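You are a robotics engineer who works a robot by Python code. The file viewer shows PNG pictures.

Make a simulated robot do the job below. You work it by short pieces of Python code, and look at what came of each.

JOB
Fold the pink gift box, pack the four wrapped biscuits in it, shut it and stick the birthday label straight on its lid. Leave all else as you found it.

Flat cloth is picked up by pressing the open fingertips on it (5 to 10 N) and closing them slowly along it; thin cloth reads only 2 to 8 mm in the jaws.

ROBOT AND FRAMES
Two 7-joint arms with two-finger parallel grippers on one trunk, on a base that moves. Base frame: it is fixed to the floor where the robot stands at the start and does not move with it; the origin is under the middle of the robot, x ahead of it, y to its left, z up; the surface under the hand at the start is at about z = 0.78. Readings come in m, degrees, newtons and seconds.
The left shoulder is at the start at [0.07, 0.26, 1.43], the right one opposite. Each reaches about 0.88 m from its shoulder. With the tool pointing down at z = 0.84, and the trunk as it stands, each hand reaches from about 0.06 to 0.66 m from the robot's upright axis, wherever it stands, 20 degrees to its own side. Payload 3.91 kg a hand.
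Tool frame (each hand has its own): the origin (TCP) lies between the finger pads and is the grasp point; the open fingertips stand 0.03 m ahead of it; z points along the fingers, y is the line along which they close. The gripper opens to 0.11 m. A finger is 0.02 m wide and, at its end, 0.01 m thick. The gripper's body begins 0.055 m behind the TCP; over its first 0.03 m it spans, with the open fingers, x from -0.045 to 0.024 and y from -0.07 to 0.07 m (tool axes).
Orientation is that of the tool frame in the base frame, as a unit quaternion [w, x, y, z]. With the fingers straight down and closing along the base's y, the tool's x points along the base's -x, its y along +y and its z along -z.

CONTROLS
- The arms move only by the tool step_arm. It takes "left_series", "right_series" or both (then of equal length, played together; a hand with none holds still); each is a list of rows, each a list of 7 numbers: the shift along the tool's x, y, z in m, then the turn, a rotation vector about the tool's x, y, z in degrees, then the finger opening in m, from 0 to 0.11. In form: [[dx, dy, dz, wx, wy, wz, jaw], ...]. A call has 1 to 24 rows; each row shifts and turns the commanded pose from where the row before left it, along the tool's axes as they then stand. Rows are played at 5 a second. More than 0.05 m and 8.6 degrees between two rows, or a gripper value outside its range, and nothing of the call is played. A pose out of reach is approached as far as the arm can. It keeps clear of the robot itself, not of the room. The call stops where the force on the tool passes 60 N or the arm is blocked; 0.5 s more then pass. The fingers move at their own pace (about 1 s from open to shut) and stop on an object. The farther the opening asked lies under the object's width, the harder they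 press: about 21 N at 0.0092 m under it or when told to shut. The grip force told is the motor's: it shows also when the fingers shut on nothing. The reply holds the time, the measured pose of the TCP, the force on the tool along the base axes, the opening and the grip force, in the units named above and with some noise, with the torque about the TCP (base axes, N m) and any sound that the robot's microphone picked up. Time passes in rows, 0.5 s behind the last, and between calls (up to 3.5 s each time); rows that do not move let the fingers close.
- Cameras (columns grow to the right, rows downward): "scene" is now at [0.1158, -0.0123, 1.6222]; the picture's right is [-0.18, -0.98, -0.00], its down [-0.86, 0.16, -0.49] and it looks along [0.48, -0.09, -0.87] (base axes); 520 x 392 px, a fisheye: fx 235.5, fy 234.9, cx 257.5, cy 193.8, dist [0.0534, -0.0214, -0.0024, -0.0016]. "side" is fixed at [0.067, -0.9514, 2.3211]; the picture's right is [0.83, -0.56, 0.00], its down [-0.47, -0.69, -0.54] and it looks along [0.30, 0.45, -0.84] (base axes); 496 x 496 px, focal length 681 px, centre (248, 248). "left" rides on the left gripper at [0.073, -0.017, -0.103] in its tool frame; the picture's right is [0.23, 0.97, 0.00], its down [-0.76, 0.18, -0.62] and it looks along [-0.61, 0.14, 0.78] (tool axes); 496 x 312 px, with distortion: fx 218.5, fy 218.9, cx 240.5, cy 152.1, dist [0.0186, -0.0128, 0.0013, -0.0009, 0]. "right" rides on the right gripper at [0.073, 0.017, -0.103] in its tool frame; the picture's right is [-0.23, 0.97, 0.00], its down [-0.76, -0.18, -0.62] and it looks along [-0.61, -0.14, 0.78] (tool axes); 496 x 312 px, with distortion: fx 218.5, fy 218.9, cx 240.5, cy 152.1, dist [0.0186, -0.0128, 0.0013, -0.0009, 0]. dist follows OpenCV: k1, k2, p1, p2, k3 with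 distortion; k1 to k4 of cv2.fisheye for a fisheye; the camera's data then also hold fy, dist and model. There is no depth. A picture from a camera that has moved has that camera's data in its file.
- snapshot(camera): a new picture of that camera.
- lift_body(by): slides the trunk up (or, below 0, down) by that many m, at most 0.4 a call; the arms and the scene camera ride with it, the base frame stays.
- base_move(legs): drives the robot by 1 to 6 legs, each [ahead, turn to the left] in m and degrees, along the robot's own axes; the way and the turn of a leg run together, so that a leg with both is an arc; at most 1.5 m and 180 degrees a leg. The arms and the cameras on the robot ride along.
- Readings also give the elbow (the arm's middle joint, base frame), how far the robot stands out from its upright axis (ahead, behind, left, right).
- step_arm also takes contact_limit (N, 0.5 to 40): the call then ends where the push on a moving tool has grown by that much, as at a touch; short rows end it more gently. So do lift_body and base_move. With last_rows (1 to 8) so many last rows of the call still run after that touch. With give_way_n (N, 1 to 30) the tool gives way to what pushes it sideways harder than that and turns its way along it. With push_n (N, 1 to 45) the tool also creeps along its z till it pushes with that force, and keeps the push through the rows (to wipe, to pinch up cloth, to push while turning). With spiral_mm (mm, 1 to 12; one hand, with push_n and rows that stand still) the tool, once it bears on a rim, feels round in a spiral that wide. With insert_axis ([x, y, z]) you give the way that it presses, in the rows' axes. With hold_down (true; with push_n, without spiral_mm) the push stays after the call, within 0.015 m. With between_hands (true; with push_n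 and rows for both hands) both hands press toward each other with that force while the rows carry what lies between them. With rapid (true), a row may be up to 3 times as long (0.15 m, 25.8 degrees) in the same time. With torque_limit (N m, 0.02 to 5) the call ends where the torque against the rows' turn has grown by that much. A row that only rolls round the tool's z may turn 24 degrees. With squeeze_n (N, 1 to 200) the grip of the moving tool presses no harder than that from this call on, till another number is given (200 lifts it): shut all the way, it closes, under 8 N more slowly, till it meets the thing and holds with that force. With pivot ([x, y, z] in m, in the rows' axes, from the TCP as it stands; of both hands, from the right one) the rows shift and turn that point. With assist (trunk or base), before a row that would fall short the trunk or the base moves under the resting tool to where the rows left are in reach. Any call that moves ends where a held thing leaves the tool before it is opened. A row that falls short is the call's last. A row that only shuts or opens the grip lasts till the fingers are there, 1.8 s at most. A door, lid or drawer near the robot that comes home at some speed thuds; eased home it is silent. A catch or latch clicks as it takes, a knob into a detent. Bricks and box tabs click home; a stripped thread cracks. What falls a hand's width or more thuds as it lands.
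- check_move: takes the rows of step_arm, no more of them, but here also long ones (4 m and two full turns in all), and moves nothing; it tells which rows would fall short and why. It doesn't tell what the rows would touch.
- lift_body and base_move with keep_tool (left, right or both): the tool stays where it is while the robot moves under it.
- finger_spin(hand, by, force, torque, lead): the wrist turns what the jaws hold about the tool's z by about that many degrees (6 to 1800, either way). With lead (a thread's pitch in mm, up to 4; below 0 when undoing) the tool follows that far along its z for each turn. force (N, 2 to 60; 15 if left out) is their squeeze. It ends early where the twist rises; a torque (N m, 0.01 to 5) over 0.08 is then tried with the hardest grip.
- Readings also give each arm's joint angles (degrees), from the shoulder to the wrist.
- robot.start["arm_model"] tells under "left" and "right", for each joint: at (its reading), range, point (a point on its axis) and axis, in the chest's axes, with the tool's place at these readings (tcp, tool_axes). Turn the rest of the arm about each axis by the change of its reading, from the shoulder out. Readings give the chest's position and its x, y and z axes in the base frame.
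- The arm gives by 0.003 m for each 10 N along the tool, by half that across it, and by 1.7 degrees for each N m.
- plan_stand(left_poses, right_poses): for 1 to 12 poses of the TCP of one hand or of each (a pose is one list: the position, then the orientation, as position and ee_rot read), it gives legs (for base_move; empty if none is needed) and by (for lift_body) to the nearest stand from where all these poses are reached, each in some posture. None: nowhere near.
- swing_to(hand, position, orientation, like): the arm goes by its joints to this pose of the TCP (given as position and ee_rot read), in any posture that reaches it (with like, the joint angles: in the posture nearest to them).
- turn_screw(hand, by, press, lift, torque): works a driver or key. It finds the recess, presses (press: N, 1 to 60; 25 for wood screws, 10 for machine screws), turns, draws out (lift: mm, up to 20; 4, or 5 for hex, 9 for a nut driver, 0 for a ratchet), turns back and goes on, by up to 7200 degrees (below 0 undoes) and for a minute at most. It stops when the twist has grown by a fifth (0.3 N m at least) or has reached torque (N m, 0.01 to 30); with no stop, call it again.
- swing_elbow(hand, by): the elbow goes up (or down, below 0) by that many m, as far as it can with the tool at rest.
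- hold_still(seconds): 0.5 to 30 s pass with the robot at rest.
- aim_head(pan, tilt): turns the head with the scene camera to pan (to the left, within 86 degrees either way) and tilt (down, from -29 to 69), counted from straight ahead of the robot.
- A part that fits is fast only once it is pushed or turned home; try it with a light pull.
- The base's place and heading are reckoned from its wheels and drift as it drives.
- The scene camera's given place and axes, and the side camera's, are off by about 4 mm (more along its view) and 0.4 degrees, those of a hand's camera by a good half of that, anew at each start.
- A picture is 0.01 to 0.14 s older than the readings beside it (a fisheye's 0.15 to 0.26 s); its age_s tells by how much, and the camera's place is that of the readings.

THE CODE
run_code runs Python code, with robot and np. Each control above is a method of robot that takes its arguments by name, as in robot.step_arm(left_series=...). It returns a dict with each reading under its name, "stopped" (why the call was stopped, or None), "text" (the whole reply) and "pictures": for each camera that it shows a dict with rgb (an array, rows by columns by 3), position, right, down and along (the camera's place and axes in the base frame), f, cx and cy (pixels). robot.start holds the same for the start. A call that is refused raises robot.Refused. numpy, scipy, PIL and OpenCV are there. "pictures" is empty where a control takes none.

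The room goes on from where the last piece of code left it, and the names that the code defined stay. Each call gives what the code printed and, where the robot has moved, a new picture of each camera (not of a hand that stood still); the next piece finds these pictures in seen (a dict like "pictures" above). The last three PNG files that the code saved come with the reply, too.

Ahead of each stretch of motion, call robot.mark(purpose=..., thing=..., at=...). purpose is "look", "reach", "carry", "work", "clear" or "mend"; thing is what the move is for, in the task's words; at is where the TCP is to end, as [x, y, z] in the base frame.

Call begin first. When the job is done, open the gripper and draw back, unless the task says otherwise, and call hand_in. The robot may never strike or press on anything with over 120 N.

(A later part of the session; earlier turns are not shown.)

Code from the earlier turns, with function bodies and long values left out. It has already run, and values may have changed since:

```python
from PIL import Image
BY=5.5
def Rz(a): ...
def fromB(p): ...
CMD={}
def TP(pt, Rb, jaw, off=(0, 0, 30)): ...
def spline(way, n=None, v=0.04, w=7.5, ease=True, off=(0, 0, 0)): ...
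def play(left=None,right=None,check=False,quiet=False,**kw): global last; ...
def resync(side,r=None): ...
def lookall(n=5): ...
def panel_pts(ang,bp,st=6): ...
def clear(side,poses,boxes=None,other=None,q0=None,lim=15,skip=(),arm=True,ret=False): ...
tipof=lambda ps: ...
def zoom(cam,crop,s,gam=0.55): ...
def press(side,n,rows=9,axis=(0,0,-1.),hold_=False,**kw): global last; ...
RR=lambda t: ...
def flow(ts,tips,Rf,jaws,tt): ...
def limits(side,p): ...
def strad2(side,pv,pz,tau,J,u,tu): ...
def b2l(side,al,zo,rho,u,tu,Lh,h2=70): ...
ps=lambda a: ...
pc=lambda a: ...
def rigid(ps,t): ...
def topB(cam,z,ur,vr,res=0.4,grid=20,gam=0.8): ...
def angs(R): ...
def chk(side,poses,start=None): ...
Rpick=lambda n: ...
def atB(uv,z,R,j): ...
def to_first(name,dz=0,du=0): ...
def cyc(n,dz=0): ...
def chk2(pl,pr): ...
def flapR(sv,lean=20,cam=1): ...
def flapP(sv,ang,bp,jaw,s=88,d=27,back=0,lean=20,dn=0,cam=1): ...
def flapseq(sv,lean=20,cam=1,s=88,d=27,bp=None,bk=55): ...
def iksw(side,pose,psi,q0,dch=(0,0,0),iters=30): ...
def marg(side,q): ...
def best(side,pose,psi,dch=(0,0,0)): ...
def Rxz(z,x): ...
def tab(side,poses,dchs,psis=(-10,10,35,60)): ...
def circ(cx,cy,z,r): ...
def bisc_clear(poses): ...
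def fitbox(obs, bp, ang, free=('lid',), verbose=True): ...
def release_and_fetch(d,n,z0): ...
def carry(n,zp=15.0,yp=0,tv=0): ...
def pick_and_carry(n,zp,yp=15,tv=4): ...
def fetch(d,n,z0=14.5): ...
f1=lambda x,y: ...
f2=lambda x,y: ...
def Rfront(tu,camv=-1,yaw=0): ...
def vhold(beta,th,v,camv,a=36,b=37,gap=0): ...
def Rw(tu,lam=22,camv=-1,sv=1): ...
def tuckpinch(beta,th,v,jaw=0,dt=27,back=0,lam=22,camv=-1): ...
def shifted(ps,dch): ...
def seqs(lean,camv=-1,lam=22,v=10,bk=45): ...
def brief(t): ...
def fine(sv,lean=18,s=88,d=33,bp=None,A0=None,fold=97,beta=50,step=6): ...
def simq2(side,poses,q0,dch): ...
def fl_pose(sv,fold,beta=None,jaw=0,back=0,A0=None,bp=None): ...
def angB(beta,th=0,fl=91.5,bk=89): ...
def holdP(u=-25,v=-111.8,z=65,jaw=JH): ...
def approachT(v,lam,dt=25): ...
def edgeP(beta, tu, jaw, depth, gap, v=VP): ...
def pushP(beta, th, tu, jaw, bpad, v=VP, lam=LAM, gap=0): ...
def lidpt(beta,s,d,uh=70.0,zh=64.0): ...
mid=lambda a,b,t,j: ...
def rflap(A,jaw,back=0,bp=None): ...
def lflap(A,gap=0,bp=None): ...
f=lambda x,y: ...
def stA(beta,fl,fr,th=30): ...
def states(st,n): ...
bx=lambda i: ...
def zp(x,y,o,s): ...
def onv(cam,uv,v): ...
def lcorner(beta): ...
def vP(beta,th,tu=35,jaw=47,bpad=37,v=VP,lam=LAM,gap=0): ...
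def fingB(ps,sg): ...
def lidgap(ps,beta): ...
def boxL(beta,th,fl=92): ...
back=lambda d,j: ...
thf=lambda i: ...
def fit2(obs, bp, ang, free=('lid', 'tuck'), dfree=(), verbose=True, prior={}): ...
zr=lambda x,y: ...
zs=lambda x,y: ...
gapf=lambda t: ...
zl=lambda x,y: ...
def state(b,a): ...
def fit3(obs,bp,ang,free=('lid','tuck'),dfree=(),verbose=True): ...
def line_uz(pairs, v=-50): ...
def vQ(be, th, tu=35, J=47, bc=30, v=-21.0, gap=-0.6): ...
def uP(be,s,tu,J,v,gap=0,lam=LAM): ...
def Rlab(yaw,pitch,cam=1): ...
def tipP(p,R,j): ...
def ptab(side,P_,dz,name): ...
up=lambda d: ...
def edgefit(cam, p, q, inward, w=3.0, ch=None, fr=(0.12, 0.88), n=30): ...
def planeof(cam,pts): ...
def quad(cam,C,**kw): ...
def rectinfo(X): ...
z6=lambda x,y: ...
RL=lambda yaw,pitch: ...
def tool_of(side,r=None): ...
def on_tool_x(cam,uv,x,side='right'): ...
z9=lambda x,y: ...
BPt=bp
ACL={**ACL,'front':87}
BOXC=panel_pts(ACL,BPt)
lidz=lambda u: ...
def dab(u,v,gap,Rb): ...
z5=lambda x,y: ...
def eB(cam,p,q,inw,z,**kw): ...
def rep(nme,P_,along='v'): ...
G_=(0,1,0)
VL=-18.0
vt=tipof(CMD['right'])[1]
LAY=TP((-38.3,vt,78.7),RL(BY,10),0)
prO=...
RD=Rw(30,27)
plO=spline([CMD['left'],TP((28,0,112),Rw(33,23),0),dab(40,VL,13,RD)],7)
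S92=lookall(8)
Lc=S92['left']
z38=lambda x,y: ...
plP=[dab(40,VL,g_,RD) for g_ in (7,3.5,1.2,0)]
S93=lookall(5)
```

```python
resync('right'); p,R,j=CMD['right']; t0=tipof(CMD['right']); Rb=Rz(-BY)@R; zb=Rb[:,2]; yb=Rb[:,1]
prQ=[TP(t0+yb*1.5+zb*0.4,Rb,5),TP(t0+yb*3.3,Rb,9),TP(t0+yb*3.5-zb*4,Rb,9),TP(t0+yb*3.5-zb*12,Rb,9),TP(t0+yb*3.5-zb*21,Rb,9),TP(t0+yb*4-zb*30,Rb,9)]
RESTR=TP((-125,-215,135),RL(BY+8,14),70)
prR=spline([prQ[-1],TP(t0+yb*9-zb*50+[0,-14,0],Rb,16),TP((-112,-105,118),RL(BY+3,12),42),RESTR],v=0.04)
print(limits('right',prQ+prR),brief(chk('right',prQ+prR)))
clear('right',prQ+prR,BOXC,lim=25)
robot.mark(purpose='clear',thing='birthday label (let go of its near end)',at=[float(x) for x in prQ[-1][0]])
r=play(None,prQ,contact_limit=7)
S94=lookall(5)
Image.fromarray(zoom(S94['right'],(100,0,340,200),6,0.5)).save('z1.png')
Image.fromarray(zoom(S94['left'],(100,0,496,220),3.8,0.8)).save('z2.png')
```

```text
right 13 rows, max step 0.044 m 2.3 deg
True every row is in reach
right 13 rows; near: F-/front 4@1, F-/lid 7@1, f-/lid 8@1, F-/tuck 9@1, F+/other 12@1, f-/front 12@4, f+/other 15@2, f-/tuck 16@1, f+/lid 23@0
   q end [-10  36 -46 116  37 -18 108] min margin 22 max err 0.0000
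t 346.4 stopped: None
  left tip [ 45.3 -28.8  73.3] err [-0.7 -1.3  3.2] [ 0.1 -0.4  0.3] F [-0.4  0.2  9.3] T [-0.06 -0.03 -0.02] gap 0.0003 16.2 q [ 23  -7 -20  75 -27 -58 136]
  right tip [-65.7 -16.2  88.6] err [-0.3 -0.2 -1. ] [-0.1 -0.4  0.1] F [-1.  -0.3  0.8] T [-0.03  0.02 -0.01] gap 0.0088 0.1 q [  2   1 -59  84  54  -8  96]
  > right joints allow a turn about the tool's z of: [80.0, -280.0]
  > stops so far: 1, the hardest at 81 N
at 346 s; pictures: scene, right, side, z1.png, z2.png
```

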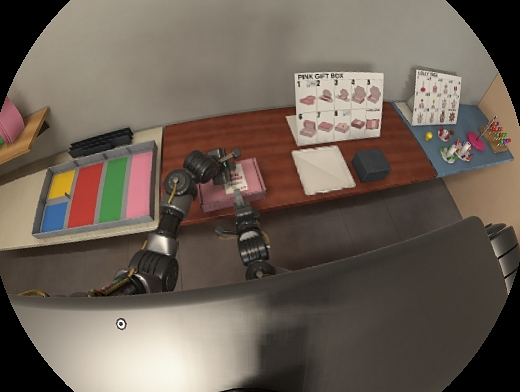

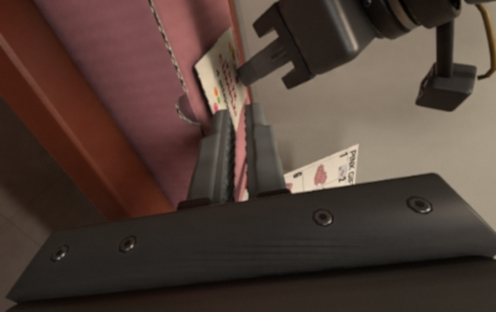

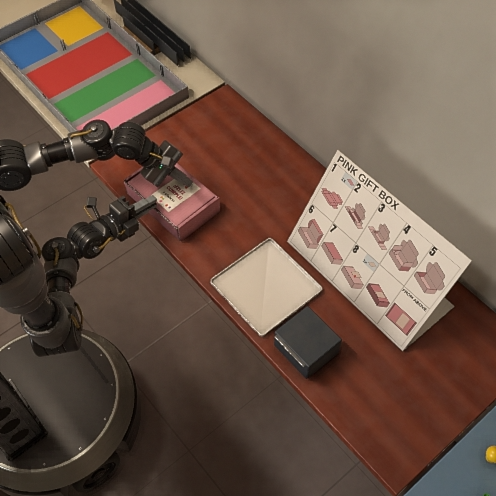

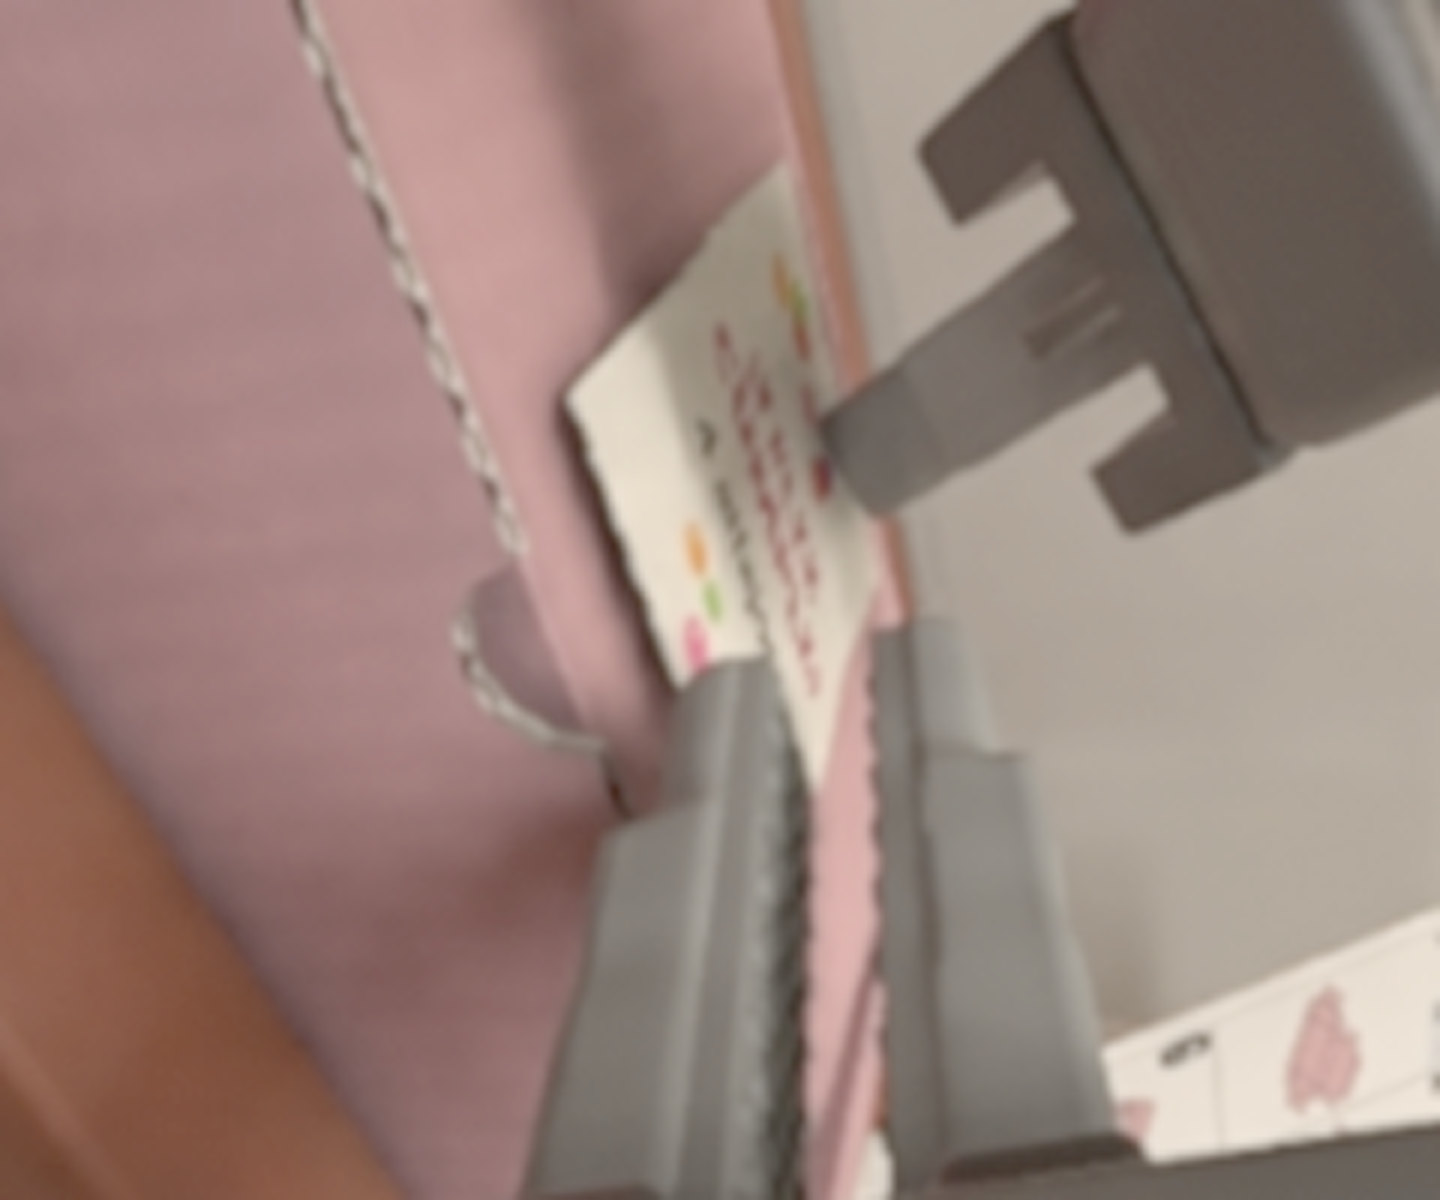

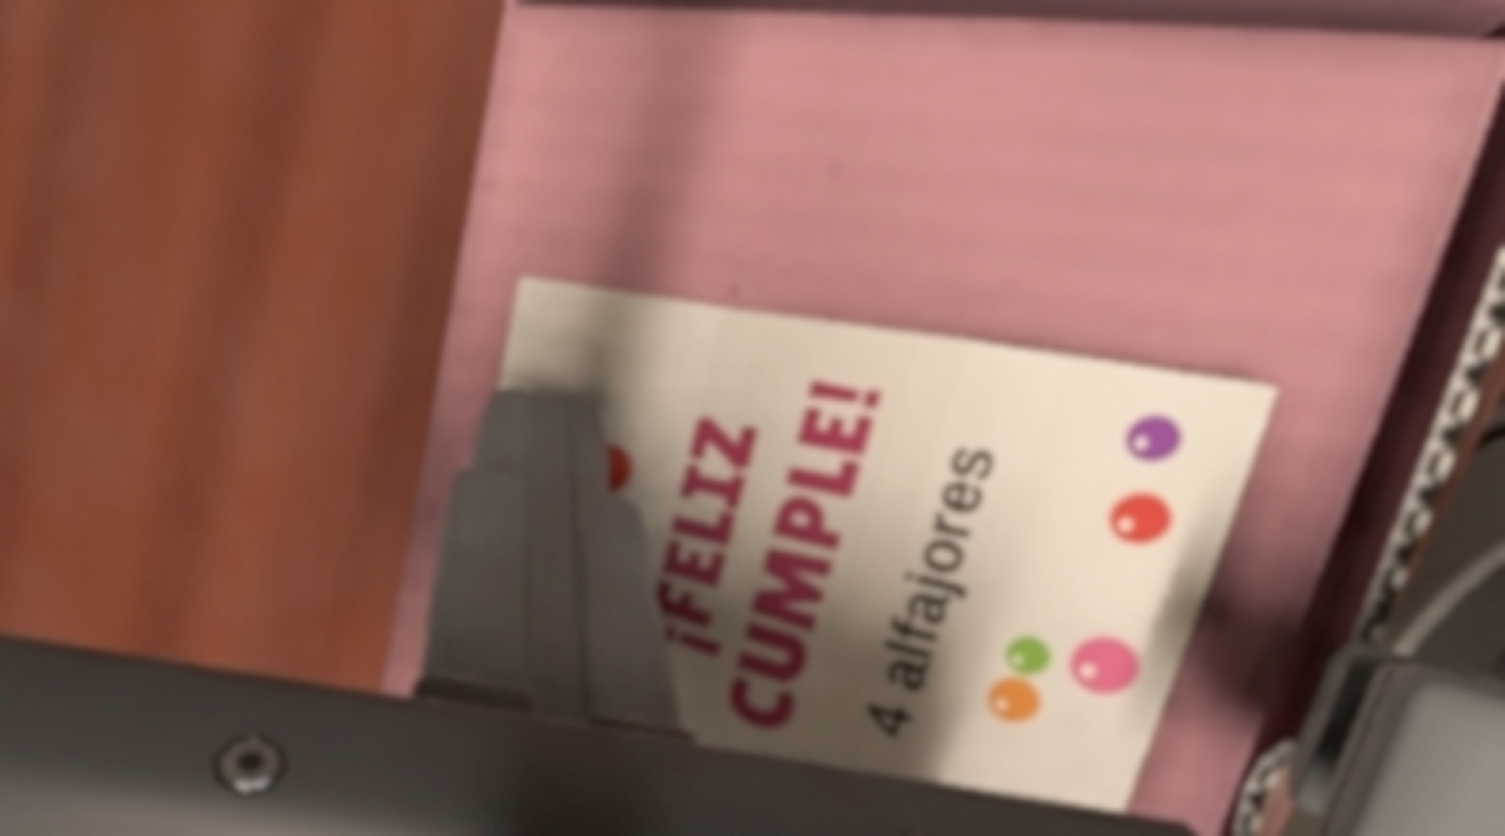

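```python
prR=spline([CMD['right'],TP(tipof(CMD['right'])+[-20,-16,9],Rz(-BY)@CMD['right'][1],18),TP((-112,-105,120),RL(BY+3,12),45),RESTR],v=0.04)
RD2=Rw(34,24)
p,R,j=CMD['left']
plS=[(p+[0,0,0.005],R,0.0)]+spline([(p+[0,0,0.005],R,0.0),dab(33,VL-1,9,Rw(30.5,26.5)),dab(14,VL,11,Rw(32.5,25)),dab(2,VL,6,RD2),dab(1,VL,0.5,RD2)],len(prR),ease=(0,1))
prR2=prR+[prR[-1]]
plT=[dab(0.5,VL,3,RD2),dab(-8,VL,8,RD2),dab(-22,VL,10,RD2),dab(-34,VL,7,RD2),dab(-38,VL,3,RD2),dab(-38,VL,0.5,RD2)]
print(limits('left',plS),limits('right',prR2),brief(chk2(plS+plT,prR2)))
w=clear('left',plS+plT,BOXC,other=prR2,lim=30,ret=True)[0]; print({k:np.round(v,1).tolist() for k,v in w.items()})
assert min([v[0] for k,v in w.items() if k[1]=='other']+[99])>10
```

```text
left 8 rows, max step 0.009 m 1.2 deg
right 8 rows, max step 0.044 m 2.3 deg
True True every row is in reach
{('f+', 'back'): [23.8, 0.0], ('f+', 'lid'): [0.7, 13.0], ('f-', 'back'): [18.3, 0.0], ('f-', 'lid'): [5.2, 13.0], ('F+', 'lid'): [12.7, 13.0], ('F-', 'lid'): [21.2, 7.0], ('body', 'front'): [25.4, 7.0], ('F+', 'front'): [21.9, 13.0], ('F+', 'tuck'): [19.8, 13.0], ('f+', 'tuck'): [26.5, 13.0], ('f+', 'front'): [28.9, 13.0]}
at 346 s; pictures: scene, side
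```

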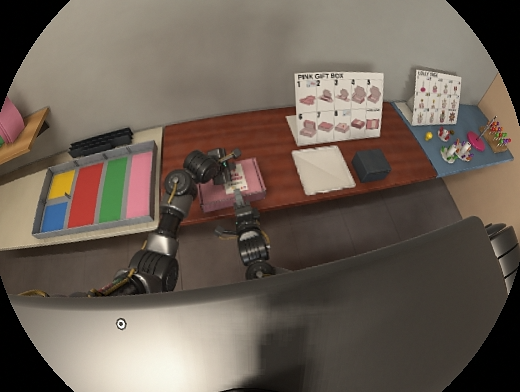

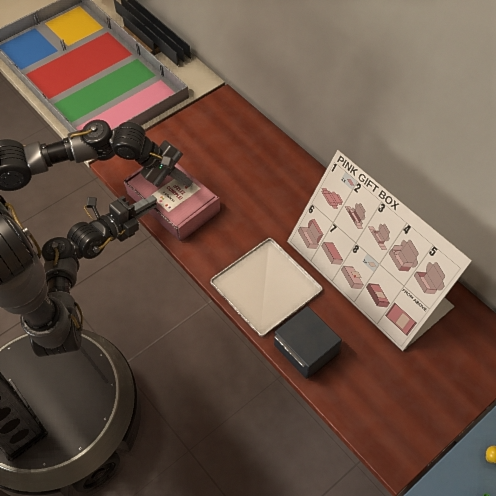

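```python
plS=[(p+[0,0,0.005],R,0.0)]+spline([(p+[0,0,0.005],R,0.0),dab(33,VL-1,11,Rw(30.5,26.5)),dab(14,VL,13,Rw(32.5,25)),dab(2,VL,7,RD2),dab(1,VL,2,RD2)],len(prR),ease=(0,1))
robot.mark(purpose='work',thing='birthday label (press it onto the lid; right hand draws back)',at=[float(x) for x in plS[-1][0]])
r=play(plS,prR2)
r=press('left',9,rows=5)
S95=lookall(5)
Image.fromarray(zoom(S95['left'],(60,0,456,220),3.8,0.8)).save('z2.png')
Image.fromarray(zoom(S95['side'],(115,140,235,250),11,0.7)).save('z3.png')
```

```text
t 348.9 stopped: None
  left tip [  6.7 -27.   71.9] err [ 0.1  0.7 -0.2] [-0.  -0.2  0.1] F [1.  0.5 4.3] T [ 0.02 -0.1   0.03] gap 0.0003 16.5 q [ 17  -3 -31  85 -15 -60 135]
  right tip [-124.7 -216.1  134. ] err [ 0.3 -1.1 -1.1] [ 0.1 -0.1 -0.1] F [-1.1  0.4 -0.2] T [-0.   -0.01 -0.05] gap 0.0697 0.0 q [ -5  40 -56 116  44 -19 110]
  > left joints allow a turn about the tool's z of: [360.0, -20.0]
  > right joints allow a turn about the tool's z of: [60.0, -280.0]
  > stops so far: 1, the hardest at 81 N
t 350.1 stopped: None
  left tip [  7.9 -27.6  71.5] err [ 1.1  0.1 -0.8] [-0.2 -0.6  0.2] F [1.1 1.  9. ] T [-0.07 -0.15  0.02] gap 0.0003 16.3 q [ 17  -2 -31  85 -15 -59 135]
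  right tip [-125.1 -216.1  134.1] err [-0.1 -1.  -1. ] [ 0.1 -0.1 -0.1] F [ 0.5  0.3 -0.2] T [0.   0.01 0.02] gap 0.0697 0.1 q [ -5  40 -56 116  44 -19 110]
  > left joints allow a turn about the tool's z of: [360.0, -20.0]
  > stops so far: 1, the hardest at 81 N
at 350 s; pictures: scene, right, left, side, z2.png, z3.png
```

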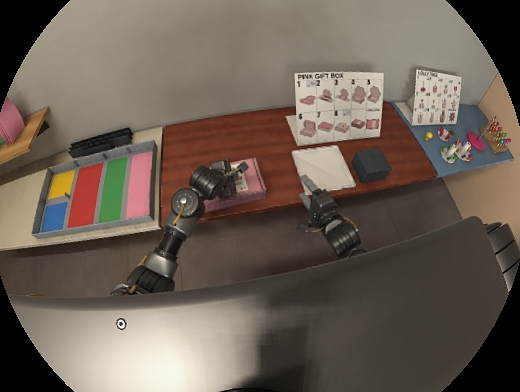

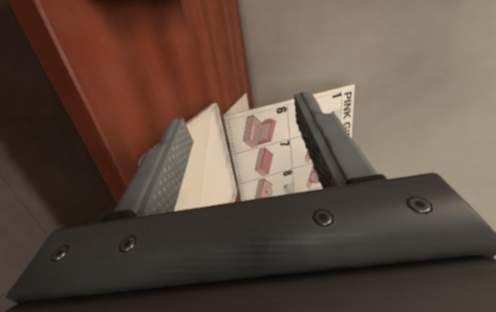

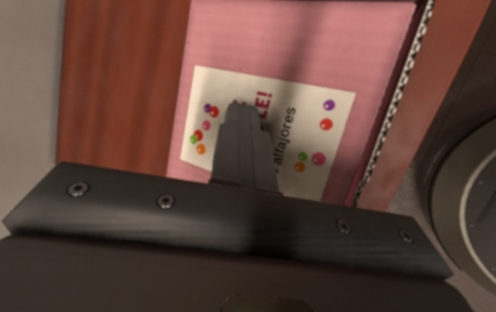

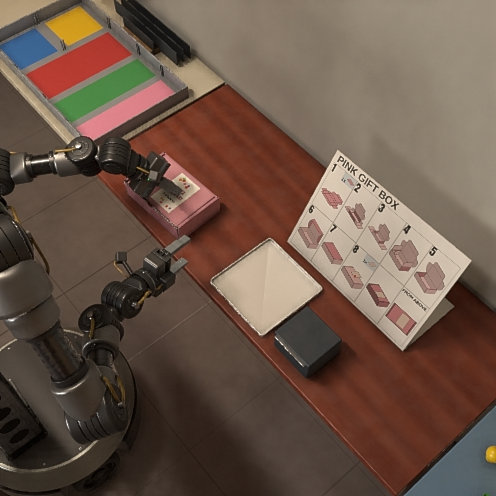

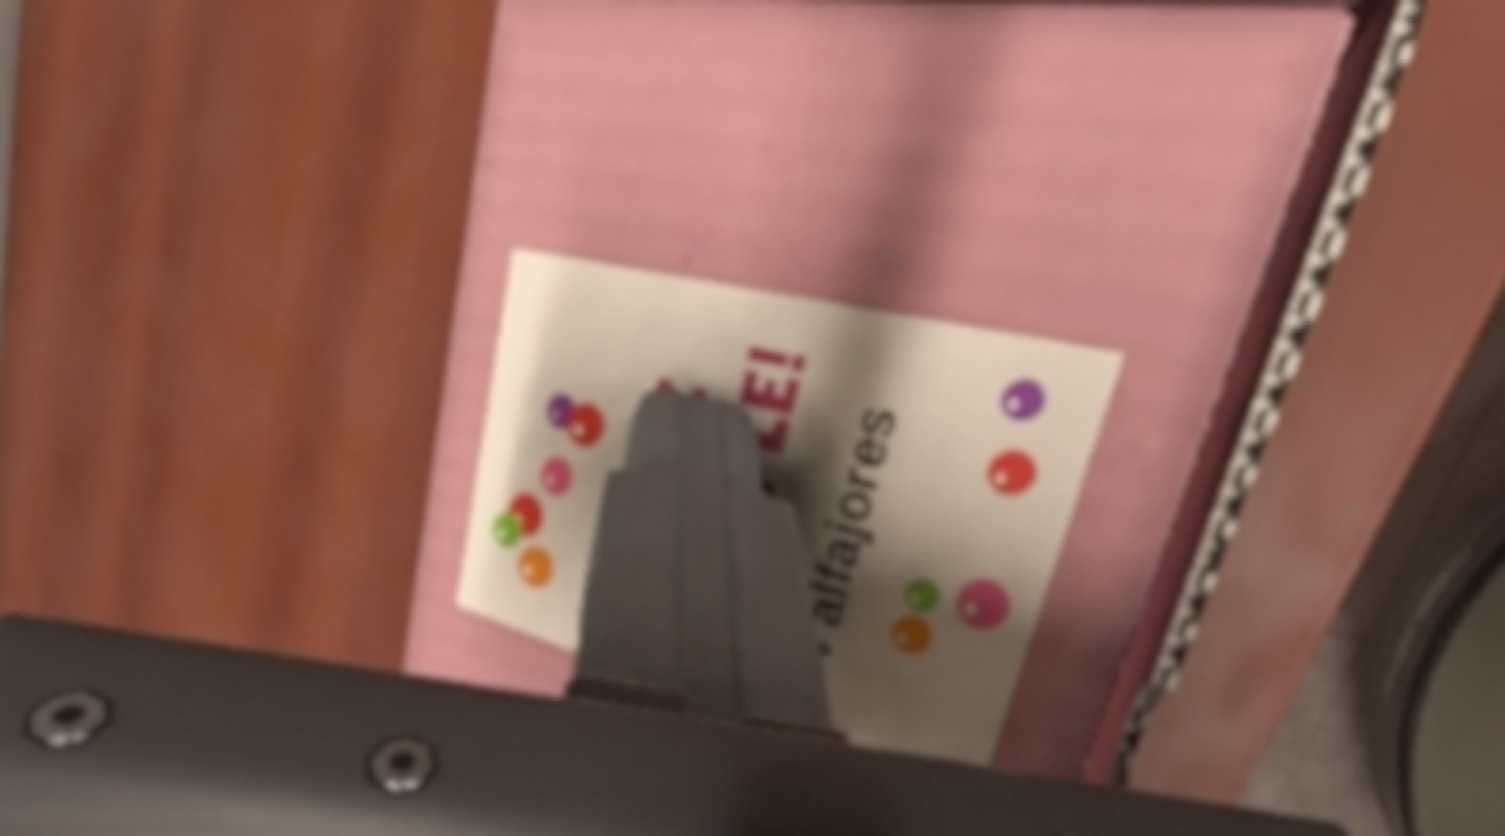

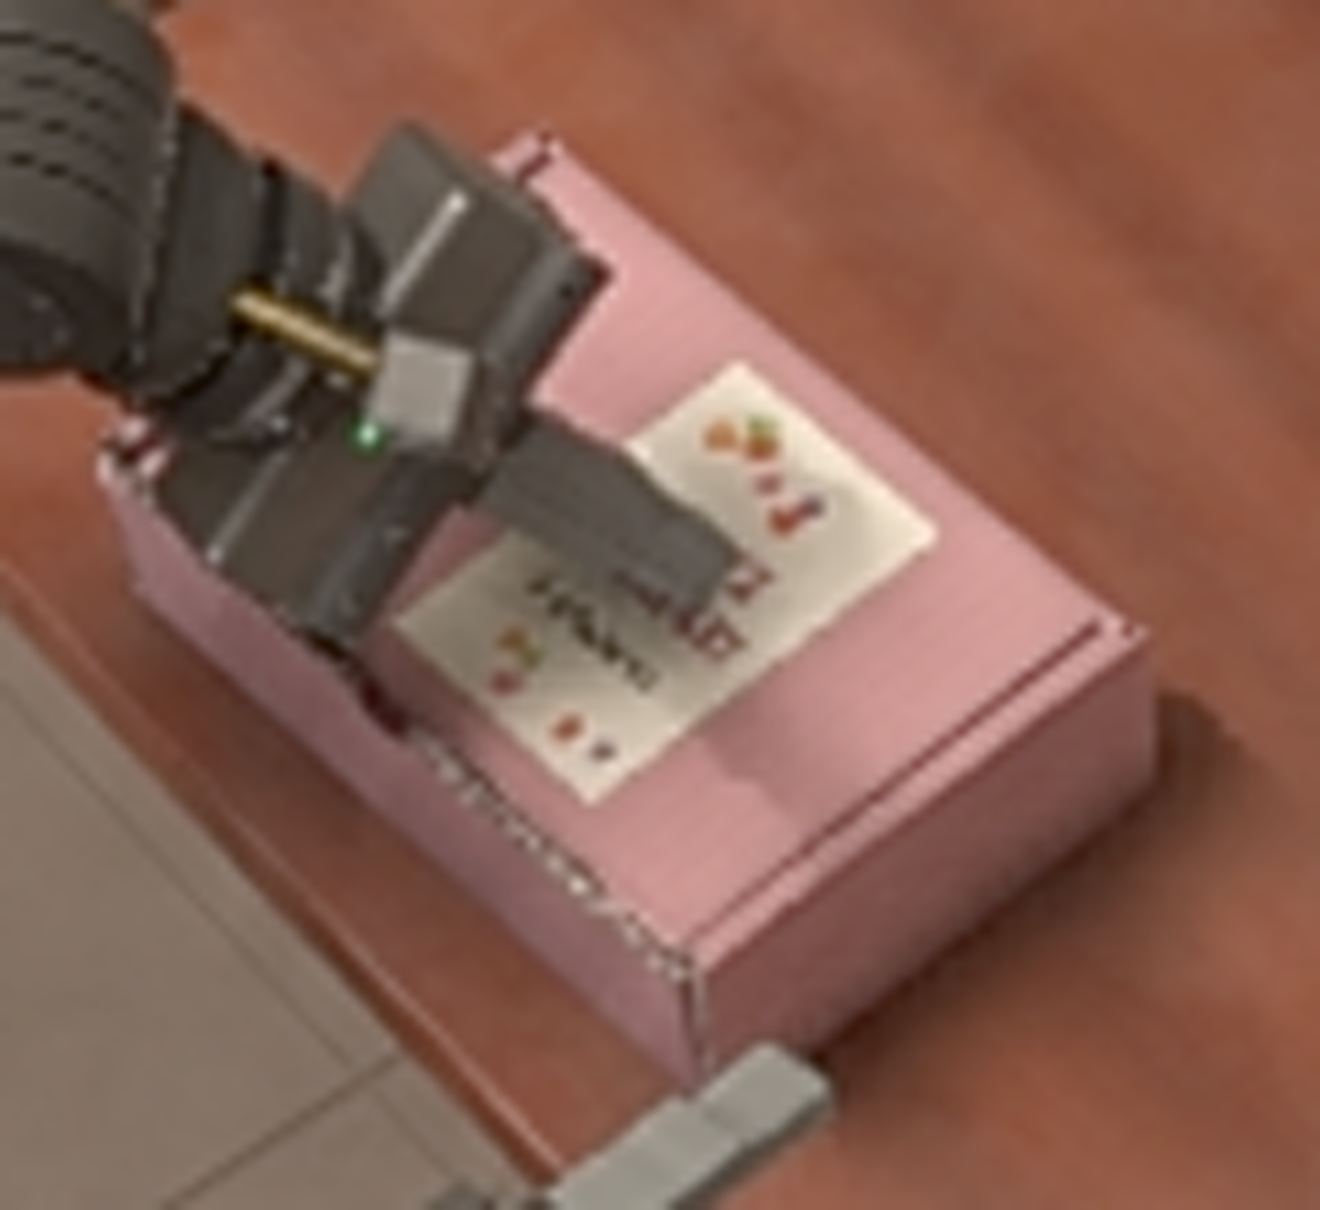

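```python
plT=[dab(1,VL,3,RD2),dab(-6,VL,9,RD2),dab(-21,VL,12,RD2),dab(-34,VL,9,RD2),dab(-39,VL,4.5,RD2),dab(-39.5,VL,2.3,RD2)]
robot.mark(purpose='work',thing='birthday label (press its near end down)',at=[float(x) for x in plT[-1][0]])
r=play(plT,None)
r=press('left',9,rows=6)
S96=lookall(5)
Image.fromarray(zoom(S96['left'],(60,0,456,220),3.8,0.8)).save('z1.png')
p,R,j=CMD['left']; axv=[float(a) for a in R.T@np.array([0,0,-1.])]
sl=np.tan(np.radians(2.4))
plU=[(p+Rz(BY)@np.array([d,0,1.8+d*sl])/1000,R,0.0) for d in (0,1.5,4,7,10,12)]
robot.mark(purpose='work',thing='birthday label (smooth it and check that it holds)',at=[float(x) for x in plU[-1][0]])
r=play(plU,None,push_n=3,insert_axis=axv)
S97=lookall(5)
Image.fromarray(zoom(S97['left'],(60,0,456,220),3.8,0.8)).save('z2.png')
Image.fromarray(zoom(S97['side'],(115,140,235,250),11,0.7)).save('z3.png')
```

```text
t 351.6 stopped: None
  left tip [-33.5 -29.2  70.6] err [ 0.4 -1.5 -0.1] [-0.  -0.1  0.3] F [0.4 0.4 1.4] T [-0.05  0.02 -0.02] gap 0.0003 16.4 q [ 13  -1 -34  92 -11 -62 134]
  right tip [-124.7 -216.1  134.2] err [ 0.3 -1.1 -0.9] [ 0.1 -0.1 -0.1] F [ 1.4 -0.5 -0.4] T [0.02 0.01 0.01] gap 0.0697 0.1 q [ -5  40 -56 116  44 -19 110]
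  > left joints allow a turn about the tool's z of: [360.0, -30.0]
  > stops so far: 1, the hardest at 81 N
t 353.0 stopped: None
  left tip [-34.7 -28.4  70.6] err [-1.  -0.6 -0.2] [-0.2 -0.4  0.2] F [0.6 0.4 9.5] T [-0.04 -0.09  0.  ] gap 0.0003 16.7 q [ 12  -1 -35  92 -10 -61 134]
  right tip [-125.  -215.3  133.6] err [-0.  -0.2 -1.5] [ 0.1 -0.1 -0.1] F [-0.2 -0.5  1. ] T [-0.02  0.01  0.04] gap 0.0697 0.0 q [ -5  40 -56 116  44 -19 110]
  > left joints allow a turn about the tool's z of: [360.0, -20.0]
  > stops so far: 1, the hardest at 81 N
t 354.6 stopped: None
  left tip [-22.5 -28.7  69.6] err [-0.5 -1.   0.2] [-0.  -0.   0.1] F [-2.   0.5  2.5] T [ 0.02  0.04 -0.02] gap 0.0003 16.3 q [ 14  -2 -33  91 -12 -62 134]
  right tip [-124.6 -215.4  133.4] err [ 0.3 -0.4 -1.7] [ 0.1 -0.1 -0.1] F [ 0.3 -0.9  0.8] T [0.   0.01 0.02] gap 0.0697 0.0 q [ -5  40 -56 116  44 -19 110]
  > left joints allow a turn about the tool's z of: [360.0, -20.0]
  > stops so far: 1, the hardest at 81 N
at 355 s; pictures: scene, left, side, z1.png, z2.png, z3.png
```

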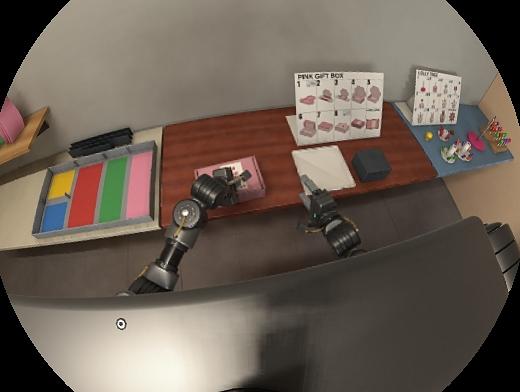

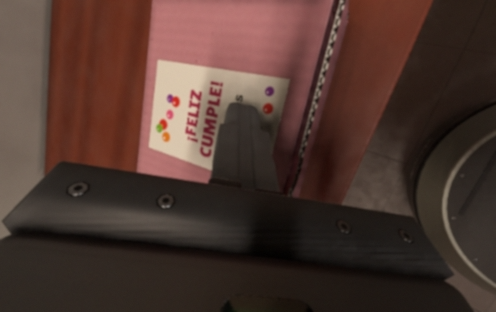

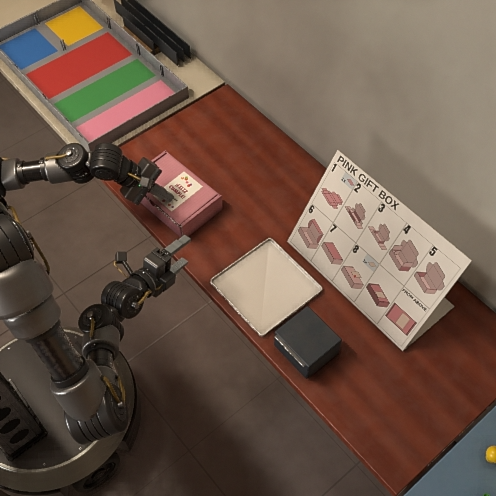

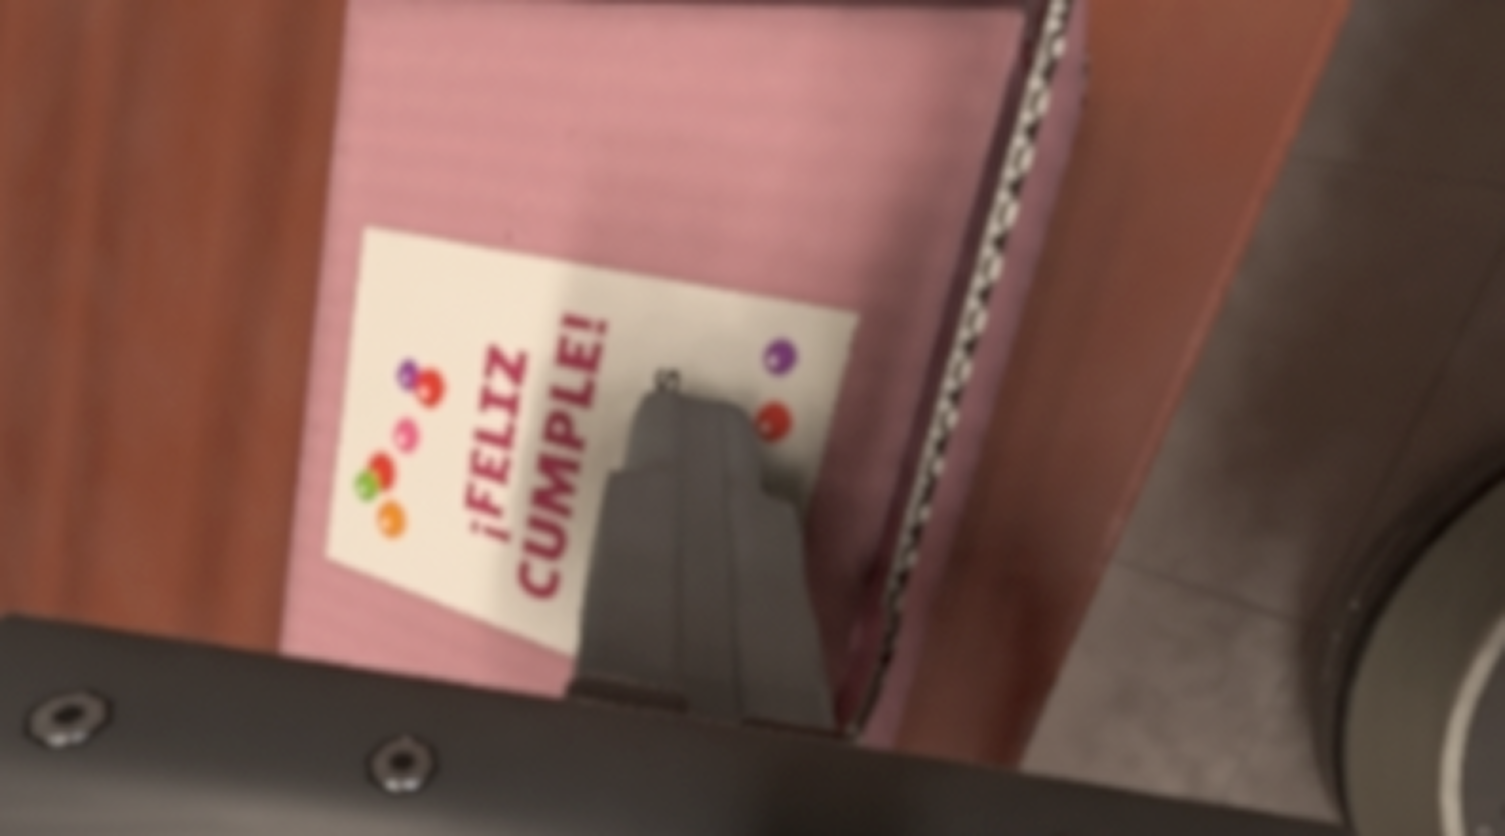

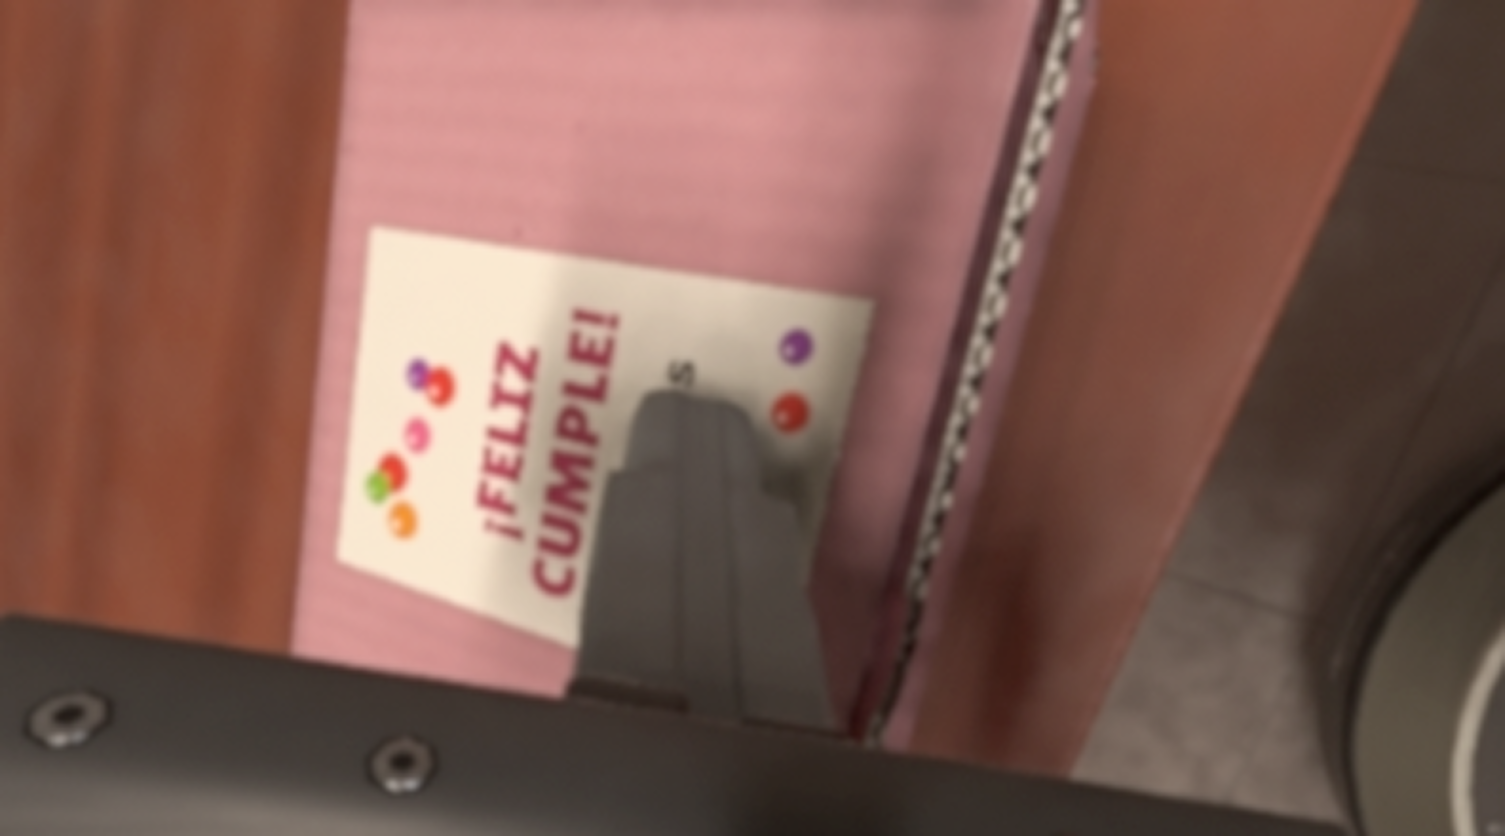

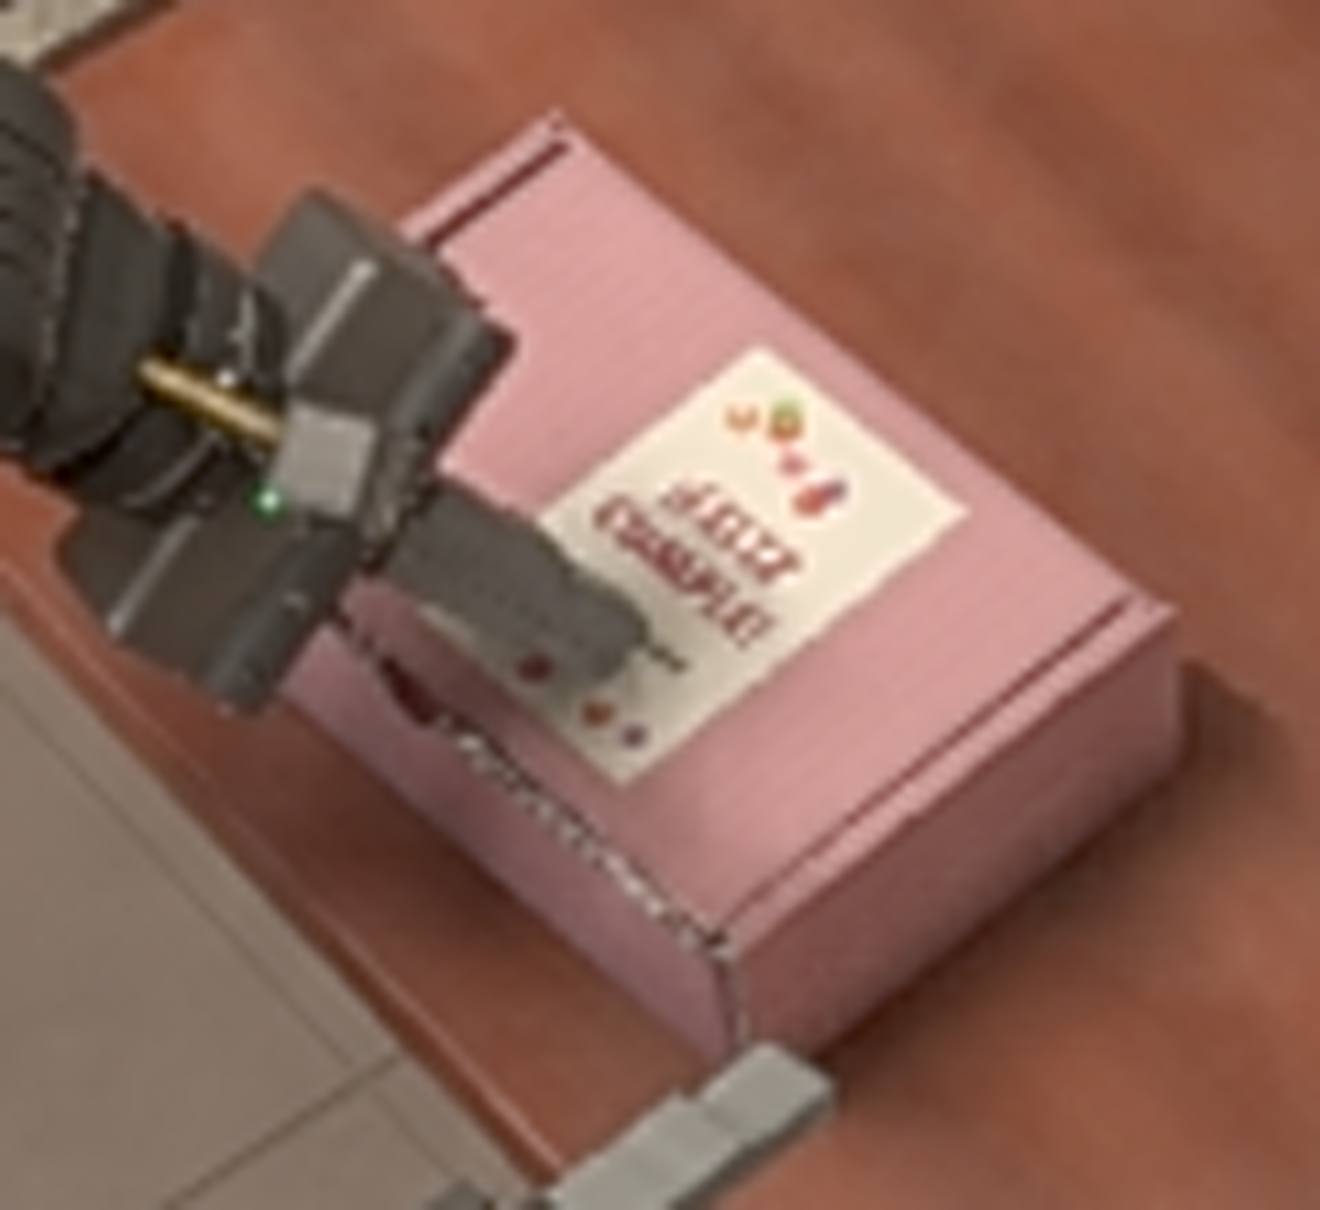

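```python
resync('left'); t0=tipof(CMD['left'])
ENDL=TP((-80,60,200),Rw(45,26),80)
plV=spline([CMD['left'],TP(t0+[-2,1,16],RD2,0),TP(t0+[-18,20,62],Rw(38,25),30),ENDL],v=0.034)
print(limits('left',plV),brief(chk('left',plV)))
bp=list(BPt); bp[:2]=fromB(np.array([0.008,0,0]))[:2]
w=clear('left',plV,panel_pts(ACL,bp),lim=30,ret=True)[0]; print({k:np.round(v,1).tolist() for k,v in w.items()})
robot.mark(purpose='clear',thing='pink gift box with its label',at=[float(x) for x in ENDL[0]])
r=play(plV,None)
S98=lookall(8)
Image.fromarray(zoom(S98['left'],(120,0,420,220),5,0.8)).save('z1.png')
Image.fromarray(zoom(S98['side'],(115,135,235,245),11,0.7)).save('z2.png')
```

```text
left 6 rows, max step 0.040 m 3.2 deg
True every row is in reach
{('f+', 'lid'): [17.7, 0.0], ('f-', 'lid'): [22.9, 0.0]}
t 357.4 stopped: None
  left tip [-79.7  60.  202.3] err [ 0.2 -0.   2.2] [ 0.  -0.2  0.1] F [ 0.5 -0.9  0.3] T [ 0.01  0.02 -0.01] gap 0.08 0.1 q [  5  -7  -4 126 -73 -74 164]
  right tip [-124.9 -215.5  132.5] err [ 0.1 -0.5 -2.6] [ 0.1 -0.  -0.1] F [ 0.3 -0.2  0. ] T [ 0.01 -0.01  0.02] gap 0.0697 0.0 q [ -5  40 -56 116  44 -19 110]
  > left joints allow a turn about the tool's z of: [360.0, 0.0]
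  > stops so far: 1, the hardest at 81 N
at 357 s; pictures: scene, left, side, z1.png, z2.png
```

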